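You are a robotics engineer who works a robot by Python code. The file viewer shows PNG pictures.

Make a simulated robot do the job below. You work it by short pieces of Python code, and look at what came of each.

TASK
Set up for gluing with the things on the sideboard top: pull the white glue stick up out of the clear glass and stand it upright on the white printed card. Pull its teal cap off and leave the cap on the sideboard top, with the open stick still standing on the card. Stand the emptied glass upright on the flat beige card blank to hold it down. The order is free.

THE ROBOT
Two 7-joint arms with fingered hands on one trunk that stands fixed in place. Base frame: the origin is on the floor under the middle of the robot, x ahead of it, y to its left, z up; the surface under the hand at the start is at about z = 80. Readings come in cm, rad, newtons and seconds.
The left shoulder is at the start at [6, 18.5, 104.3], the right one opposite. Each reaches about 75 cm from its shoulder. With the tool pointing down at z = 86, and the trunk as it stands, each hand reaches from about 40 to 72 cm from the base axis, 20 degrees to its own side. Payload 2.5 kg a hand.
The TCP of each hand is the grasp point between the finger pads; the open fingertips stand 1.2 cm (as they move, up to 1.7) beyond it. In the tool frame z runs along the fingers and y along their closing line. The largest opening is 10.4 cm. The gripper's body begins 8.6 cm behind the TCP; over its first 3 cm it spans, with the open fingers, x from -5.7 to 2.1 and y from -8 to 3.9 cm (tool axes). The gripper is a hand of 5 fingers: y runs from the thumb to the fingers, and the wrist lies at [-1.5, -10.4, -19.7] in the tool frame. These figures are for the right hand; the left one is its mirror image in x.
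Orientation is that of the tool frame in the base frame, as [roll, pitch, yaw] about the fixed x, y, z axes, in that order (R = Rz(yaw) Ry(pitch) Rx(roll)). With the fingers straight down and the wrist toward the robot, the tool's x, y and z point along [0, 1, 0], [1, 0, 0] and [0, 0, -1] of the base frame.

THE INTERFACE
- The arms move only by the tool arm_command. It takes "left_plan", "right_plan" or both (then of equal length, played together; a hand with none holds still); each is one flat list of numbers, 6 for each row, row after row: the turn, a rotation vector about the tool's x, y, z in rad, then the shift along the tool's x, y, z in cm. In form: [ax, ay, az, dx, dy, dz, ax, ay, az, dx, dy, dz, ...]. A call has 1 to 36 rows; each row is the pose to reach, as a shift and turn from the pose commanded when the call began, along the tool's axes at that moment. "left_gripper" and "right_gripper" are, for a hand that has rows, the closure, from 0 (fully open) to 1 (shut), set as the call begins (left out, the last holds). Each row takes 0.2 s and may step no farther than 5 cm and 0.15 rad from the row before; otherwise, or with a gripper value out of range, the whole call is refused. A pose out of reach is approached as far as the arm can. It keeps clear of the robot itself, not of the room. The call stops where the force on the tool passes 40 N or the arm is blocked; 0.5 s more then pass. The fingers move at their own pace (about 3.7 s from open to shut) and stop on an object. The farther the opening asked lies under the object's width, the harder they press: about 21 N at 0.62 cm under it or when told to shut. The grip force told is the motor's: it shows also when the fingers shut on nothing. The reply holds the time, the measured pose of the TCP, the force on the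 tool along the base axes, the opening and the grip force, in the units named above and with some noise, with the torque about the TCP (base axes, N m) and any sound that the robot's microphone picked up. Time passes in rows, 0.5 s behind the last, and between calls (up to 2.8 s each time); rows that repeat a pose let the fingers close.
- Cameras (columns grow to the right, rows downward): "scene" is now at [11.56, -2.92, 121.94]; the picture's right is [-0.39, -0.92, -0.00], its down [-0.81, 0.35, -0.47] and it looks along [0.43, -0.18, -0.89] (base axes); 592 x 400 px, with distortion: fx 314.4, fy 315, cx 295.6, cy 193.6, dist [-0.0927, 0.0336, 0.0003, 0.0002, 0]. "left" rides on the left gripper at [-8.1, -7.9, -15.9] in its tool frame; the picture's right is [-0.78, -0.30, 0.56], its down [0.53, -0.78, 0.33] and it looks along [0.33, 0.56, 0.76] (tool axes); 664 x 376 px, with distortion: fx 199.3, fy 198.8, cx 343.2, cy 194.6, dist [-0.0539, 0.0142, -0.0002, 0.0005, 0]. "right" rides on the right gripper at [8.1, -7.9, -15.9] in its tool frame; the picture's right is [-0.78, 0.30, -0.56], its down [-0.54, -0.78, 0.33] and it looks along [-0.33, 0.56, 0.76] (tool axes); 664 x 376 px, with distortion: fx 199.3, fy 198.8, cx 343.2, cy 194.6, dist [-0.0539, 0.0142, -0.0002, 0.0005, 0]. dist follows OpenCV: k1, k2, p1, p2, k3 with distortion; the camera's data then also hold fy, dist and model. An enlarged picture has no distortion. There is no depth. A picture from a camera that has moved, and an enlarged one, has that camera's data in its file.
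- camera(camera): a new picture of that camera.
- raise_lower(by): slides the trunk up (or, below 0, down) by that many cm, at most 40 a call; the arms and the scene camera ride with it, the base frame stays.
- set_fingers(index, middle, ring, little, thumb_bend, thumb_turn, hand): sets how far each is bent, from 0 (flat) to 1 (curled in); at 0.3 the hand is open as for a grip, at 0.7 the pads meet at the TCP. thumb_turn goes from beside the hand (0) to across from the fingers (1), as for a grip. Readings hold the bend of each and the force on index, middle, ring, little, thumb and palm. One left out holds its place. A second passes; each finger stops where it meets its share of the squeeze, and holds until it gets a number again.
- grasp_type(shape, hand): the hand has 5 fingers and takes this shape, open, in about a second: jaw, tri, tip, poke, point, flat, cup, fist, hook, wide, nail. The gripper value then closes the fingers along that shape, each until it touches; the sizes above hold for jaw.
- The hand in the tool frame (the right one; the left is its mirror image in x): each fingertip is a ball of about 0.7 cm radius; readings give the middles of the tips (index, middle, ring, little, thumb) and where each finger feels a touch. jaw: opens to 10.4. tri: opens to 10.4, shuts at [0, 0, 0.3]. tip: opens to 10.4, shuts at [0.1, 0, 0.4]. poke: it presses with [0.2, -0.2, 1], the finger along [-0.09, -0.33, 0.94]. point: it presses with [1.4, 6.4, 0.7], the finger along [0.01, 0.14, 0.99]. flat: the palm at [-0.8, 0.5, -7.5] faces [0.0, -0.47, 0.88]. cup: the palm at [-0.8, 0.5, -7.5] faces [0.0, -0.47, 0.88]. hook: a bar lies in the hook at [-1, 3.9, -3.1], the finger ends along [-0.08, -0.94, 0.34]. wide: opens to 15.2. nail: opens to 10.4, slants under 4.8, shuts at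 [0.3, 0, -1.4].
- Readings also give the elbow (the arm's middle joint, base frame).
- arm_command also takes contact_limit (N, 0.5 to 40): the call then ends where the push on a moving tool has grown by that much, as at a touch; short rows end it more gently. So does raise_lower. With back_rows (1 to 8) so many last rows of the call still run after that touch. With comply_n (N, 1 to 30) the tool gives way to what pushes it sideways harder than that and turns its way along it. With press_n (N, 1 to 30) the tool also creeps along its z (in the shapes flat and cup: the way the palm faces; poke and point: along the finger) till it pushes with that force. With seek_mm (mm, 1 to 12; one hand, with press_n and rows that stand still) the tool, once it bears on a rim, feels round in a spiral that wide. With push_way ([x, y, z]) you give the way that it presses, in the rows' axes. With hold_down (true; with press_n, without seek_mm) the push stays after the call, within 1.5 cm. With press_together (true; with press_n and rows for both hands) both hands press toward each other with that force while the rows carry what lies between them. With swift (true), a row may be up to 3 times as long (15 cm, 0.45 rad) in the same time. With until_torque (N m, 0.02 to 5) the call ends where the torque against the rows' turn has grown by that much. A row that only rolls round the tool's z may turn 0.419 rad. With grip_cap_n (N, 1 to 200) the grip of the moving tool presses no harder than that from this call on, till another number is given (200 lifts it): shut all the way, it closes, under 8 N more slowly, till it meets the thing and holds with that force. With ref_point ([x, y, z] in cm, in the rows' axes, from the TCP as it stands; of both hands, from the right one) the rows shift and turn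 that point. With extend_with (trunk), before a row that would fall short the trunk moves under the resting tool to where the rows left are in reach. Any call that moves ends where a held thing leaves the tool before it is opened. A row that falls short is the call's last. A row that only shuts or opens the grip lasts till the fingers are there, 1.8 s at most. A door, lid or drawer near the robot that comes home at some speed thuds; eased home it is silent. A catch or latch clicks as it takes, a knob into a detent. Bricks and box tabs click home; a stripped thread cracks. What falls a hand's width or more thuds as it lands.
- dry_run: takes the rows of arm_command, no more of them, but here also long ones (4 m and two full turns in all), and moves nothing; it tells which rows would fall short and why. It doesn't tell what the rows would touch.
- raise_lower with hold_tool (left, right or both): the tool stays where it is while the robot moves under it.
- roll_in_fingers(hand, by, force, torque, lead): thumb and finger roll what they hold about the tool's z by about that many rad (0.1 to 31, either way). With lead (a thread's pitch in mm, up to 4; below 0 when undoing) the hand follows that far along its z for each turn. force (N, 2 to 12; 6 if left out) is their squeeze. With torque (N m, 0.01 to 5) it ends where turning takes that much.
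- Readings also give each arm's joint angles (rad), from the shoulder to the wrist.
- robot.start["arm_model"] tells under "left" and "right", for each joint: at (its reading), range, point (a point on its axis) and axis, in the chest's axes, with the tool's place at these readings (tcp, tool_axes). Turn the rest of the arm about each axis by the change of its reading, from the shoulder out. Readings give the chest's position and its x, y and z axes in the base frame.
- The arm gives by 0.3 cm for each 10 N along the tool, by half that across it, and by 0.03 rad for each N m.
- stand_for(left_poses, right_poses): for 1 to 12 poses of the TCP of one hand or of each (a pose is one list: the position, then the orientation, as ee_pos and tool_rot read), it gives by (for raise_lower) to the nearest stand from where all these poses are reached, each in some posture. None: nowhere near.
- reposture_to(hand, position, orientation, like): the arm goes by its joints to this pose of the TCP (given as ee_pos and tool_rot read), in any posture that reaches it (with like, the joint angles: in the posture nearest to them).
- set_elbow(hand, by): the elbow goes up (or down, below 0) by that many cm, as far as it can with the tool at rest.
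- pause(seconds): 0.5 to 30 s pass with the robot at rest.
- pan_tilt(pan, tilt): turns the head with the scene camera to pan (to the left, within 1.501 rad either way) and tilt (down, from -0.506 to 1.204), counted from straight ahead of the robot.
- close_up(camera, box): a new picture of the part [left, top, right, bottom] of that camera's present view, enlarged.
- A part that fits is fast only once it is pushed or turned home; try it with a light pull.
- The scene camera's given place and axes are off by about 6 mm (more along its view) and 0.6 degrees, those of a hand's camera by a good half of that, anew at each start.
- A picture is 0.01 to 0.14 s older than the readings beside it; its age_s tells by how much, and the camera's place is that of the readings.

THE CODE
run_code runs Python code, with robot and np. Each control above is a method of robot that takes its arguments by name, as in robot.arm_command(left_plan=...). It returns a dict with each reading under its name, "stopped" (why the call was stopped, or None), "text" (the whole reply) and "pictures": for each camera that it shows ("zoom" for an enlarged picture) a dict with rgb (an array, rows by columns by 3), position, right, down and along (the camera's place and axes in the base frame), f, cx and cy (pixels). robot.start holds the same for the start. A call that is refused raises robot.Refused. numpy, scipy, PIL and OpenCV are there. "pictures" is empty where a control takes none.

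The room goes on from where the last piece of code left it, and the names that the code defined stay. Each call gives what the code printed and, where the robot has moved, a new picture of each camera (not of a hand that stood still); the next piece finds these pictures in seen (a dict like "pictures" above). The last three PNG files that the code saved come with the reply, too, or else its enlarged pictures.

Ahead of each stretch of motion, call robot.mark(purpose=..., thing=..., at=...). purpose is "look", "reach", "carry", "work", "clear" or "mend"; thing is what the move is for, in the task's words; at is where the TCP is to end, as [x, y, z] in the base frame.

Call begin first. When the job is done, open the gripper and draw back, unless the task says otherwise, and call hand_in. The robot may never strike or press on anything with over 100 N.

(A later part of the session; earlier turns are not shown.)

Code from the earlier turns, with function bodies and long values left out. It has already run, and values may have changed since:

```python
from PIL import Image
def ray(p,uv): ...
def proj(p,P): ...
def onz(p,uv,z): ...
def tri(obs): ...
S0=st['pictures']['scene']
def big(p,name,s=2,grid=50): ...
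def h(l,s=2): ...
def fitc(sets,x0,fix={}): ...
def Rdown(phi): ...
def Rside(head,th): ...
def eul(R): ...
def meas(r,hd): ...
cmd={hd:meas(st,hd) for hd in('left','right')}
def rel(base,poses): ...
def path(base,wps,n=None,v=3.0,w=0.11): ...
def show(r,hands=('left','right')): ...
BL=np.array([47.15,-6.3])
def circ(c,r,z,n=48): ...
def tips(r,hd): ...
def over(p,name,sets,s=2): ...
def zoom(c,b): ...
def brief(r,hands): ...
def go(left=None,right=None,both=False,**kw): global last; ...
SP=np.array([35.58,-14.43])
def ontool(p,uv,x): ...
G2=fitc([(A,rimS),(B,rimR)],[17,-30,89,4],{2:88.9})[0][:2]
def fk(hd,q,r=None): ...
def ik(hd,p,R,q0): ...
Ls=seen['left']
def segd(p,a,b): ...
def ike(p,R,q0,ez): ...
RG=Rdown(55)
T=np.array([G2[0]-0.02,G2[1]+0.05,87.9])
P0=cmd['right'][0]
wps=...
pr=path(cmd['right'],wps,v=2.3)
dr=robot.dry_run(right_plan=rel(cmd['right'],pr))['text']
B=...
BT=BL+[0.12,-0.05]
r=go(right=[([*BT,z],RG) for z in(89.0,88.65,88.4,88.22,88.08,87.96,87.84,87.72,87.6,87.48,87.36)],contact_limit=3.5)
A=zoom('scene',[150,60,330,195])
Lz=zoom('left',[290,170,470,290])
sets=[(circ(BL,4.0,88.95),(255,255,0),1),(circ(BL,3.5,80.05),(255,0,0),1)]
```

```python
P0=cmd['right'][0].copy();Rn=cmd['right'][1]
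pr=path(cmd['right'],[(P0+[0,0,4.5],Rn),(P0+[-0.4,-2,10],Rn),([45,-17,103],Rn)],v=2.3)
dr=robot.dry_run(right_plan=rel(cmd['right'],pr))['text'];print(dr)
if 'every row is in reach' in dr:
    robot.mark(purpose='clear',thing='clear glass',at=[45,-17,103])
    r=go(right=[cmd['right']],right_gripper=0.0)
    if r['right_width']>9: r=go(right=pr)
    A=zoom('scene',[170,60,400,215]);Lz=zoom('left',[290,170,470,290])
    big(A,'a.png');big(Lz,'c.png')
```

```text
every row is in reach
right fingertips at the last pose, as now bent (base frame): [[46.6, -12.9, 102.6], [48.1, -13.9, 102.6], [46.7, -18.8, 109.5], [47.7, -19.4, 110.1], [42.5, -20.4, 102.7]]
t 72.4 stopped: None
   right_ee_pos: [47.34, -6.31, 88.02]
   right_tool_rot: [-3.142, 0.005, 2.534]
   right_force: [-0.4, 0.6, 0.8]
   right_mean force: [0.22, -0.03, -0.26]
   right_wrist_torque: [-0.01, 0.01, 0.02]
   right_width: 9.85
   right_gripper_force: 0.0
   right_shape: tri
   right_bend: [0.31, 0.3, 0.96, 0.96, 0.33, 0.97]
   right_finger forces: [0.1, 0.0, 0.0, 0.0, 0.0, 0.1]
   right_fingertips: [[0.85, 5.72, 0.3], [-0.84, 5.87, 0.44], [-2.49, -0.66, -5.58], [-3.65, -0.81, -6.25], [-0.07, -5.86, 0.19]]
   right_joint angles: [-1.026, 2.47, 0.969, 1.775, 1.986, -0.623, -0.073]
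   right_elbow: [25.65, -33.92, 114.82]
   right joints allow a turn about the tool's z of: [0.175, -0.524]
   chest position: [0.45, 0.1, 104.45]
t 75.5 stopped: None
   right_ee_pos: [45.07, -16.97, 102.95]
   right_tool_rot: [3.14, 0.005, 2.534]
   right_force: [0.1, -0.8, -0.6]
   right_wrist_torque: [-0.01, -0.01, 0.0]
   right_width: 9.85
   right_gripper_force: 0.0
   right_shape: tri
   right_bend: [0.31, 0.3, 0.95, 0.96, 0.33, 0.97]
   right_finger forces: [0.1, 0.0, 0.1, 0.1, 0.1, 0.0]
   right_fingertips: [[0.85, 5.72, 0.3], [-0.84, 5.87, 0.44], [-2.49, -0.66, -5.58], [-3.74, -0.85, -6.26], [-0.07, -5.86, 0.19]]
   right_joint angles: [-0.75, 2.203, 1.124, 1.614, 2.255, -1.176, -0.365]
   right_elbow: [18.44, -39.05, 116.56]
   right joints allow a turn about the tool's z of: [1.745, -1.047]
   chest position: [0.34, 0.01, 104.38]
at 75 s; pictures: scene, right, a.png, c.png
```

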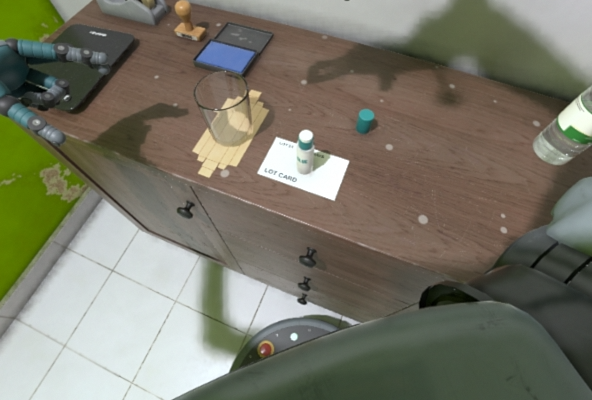

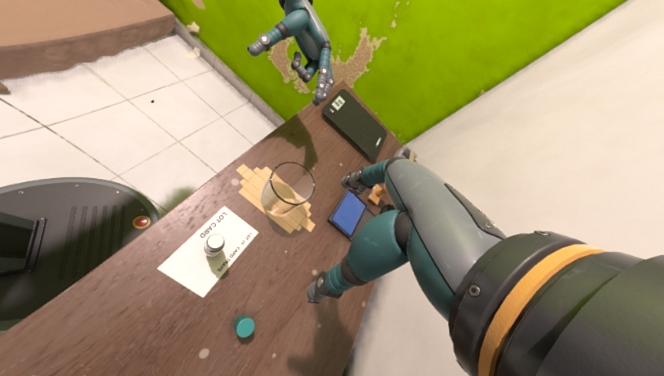

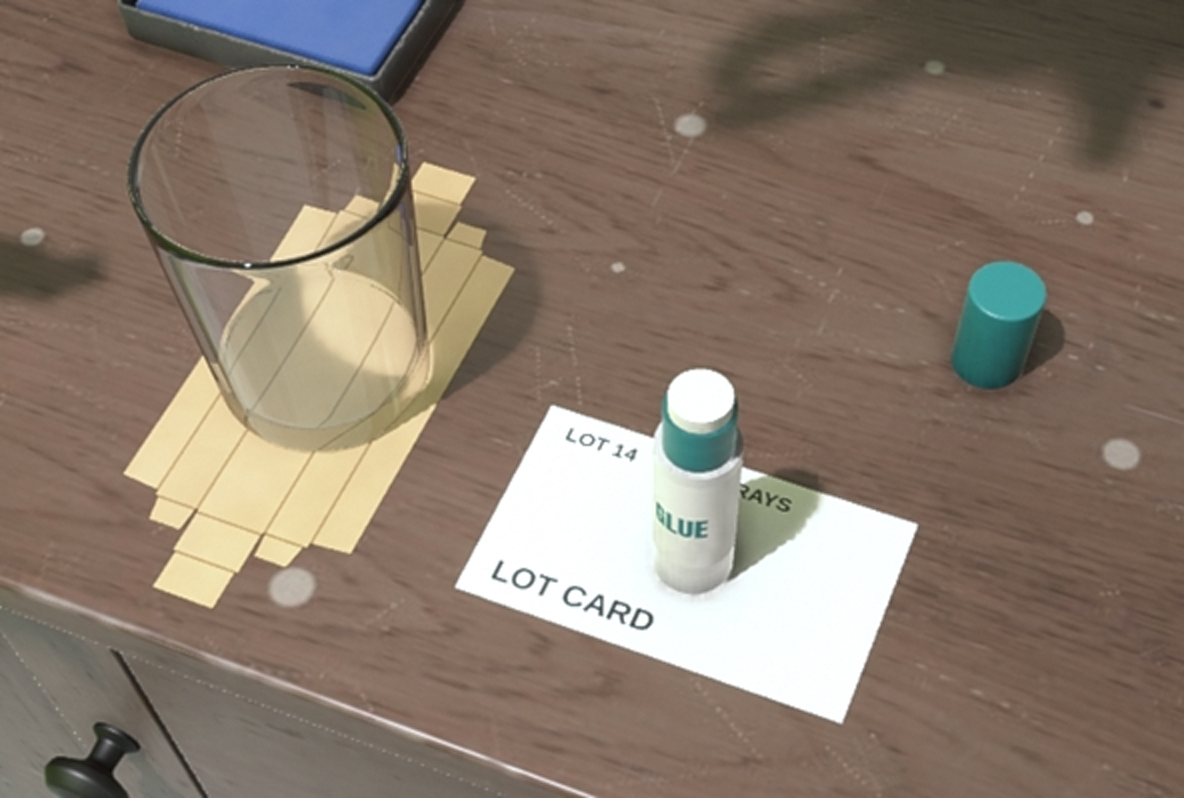

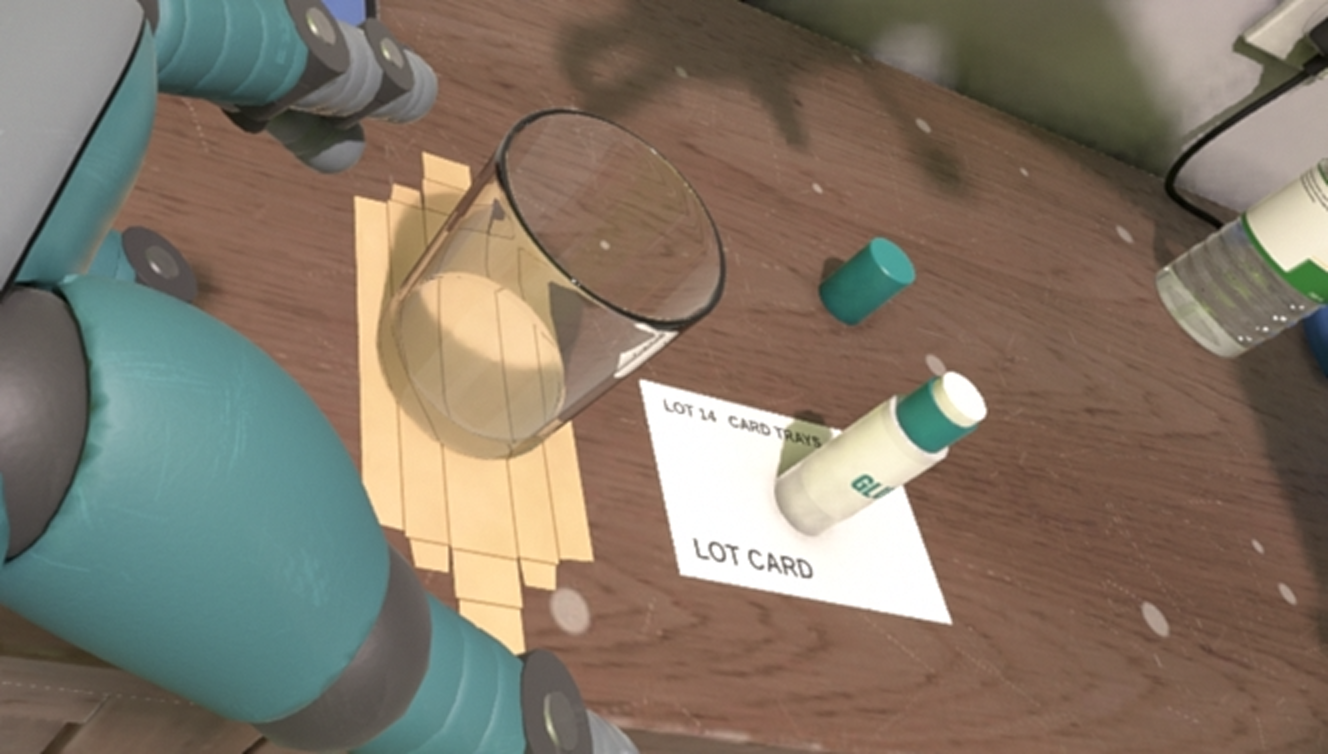

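```python
S3=robot.camera(camera='scene')['pictures']['scene'];L3=robot.camera(camera='left')['pictures']['left']
Image.fromarray(np.hstack([S0['rgb'],S3['rgb']])).save('d.png')
Image.fromarray(np.hstack([Ls['rgb'],L3['rgb']])).save('e.png')
print('fan base now',onz(L3,(523,262),80))
```

```text
fan base now [ -5.362 -63.827  80.   ]
at 77 s; pictures: d.png, e.png
```

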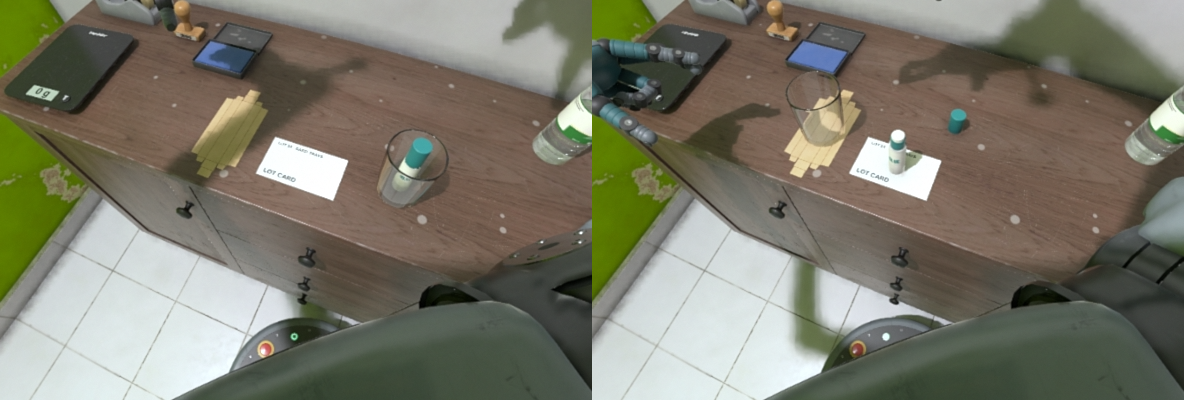

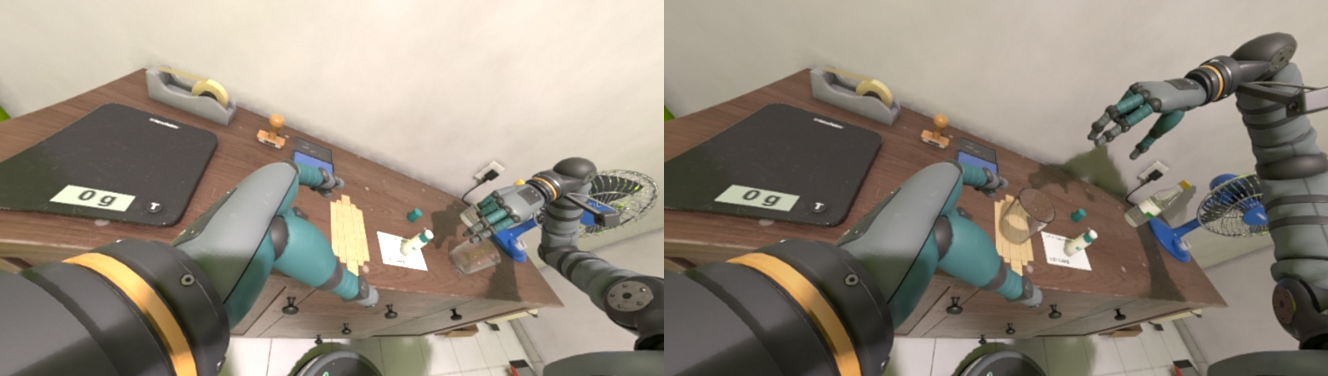

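```python
F1=zoom('left',[480,150,664,280])
robot.pause(seconds=1.5)
F2=zoom('left',[480,150,664,280])
Image.fromarray(np.hstack([F1['rgb'],F2['rgb']])).save('e.png')
```

```text
at 81 s; pictures: scene, e.png
```

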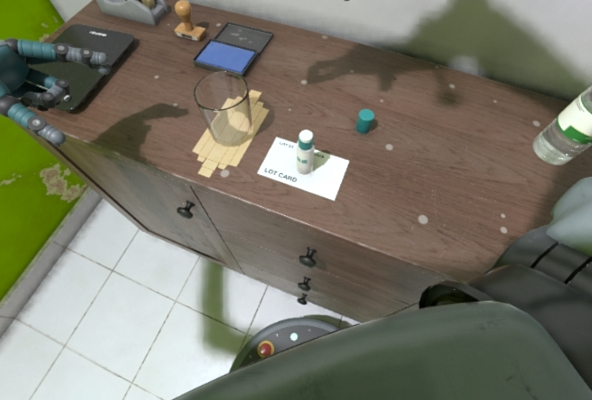

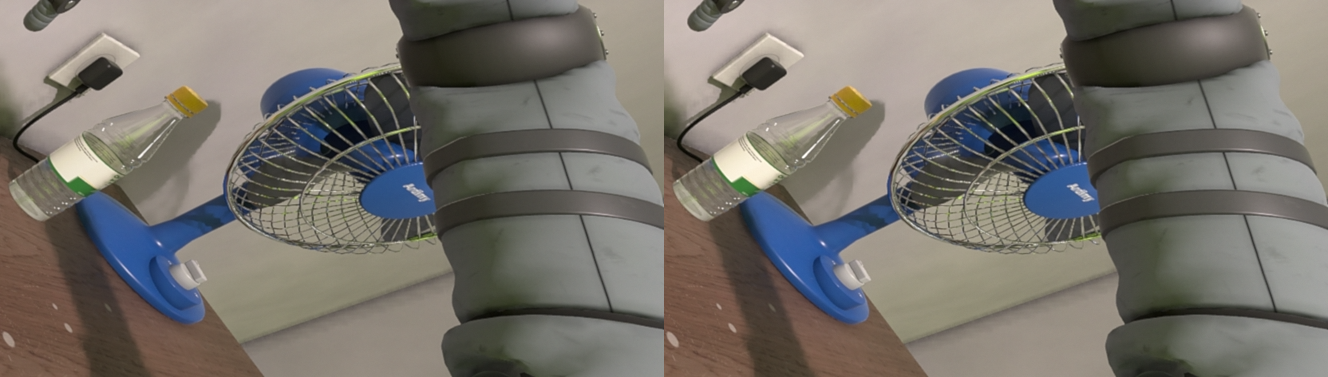

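Request:
hand_in()

```text
Handed in.
```

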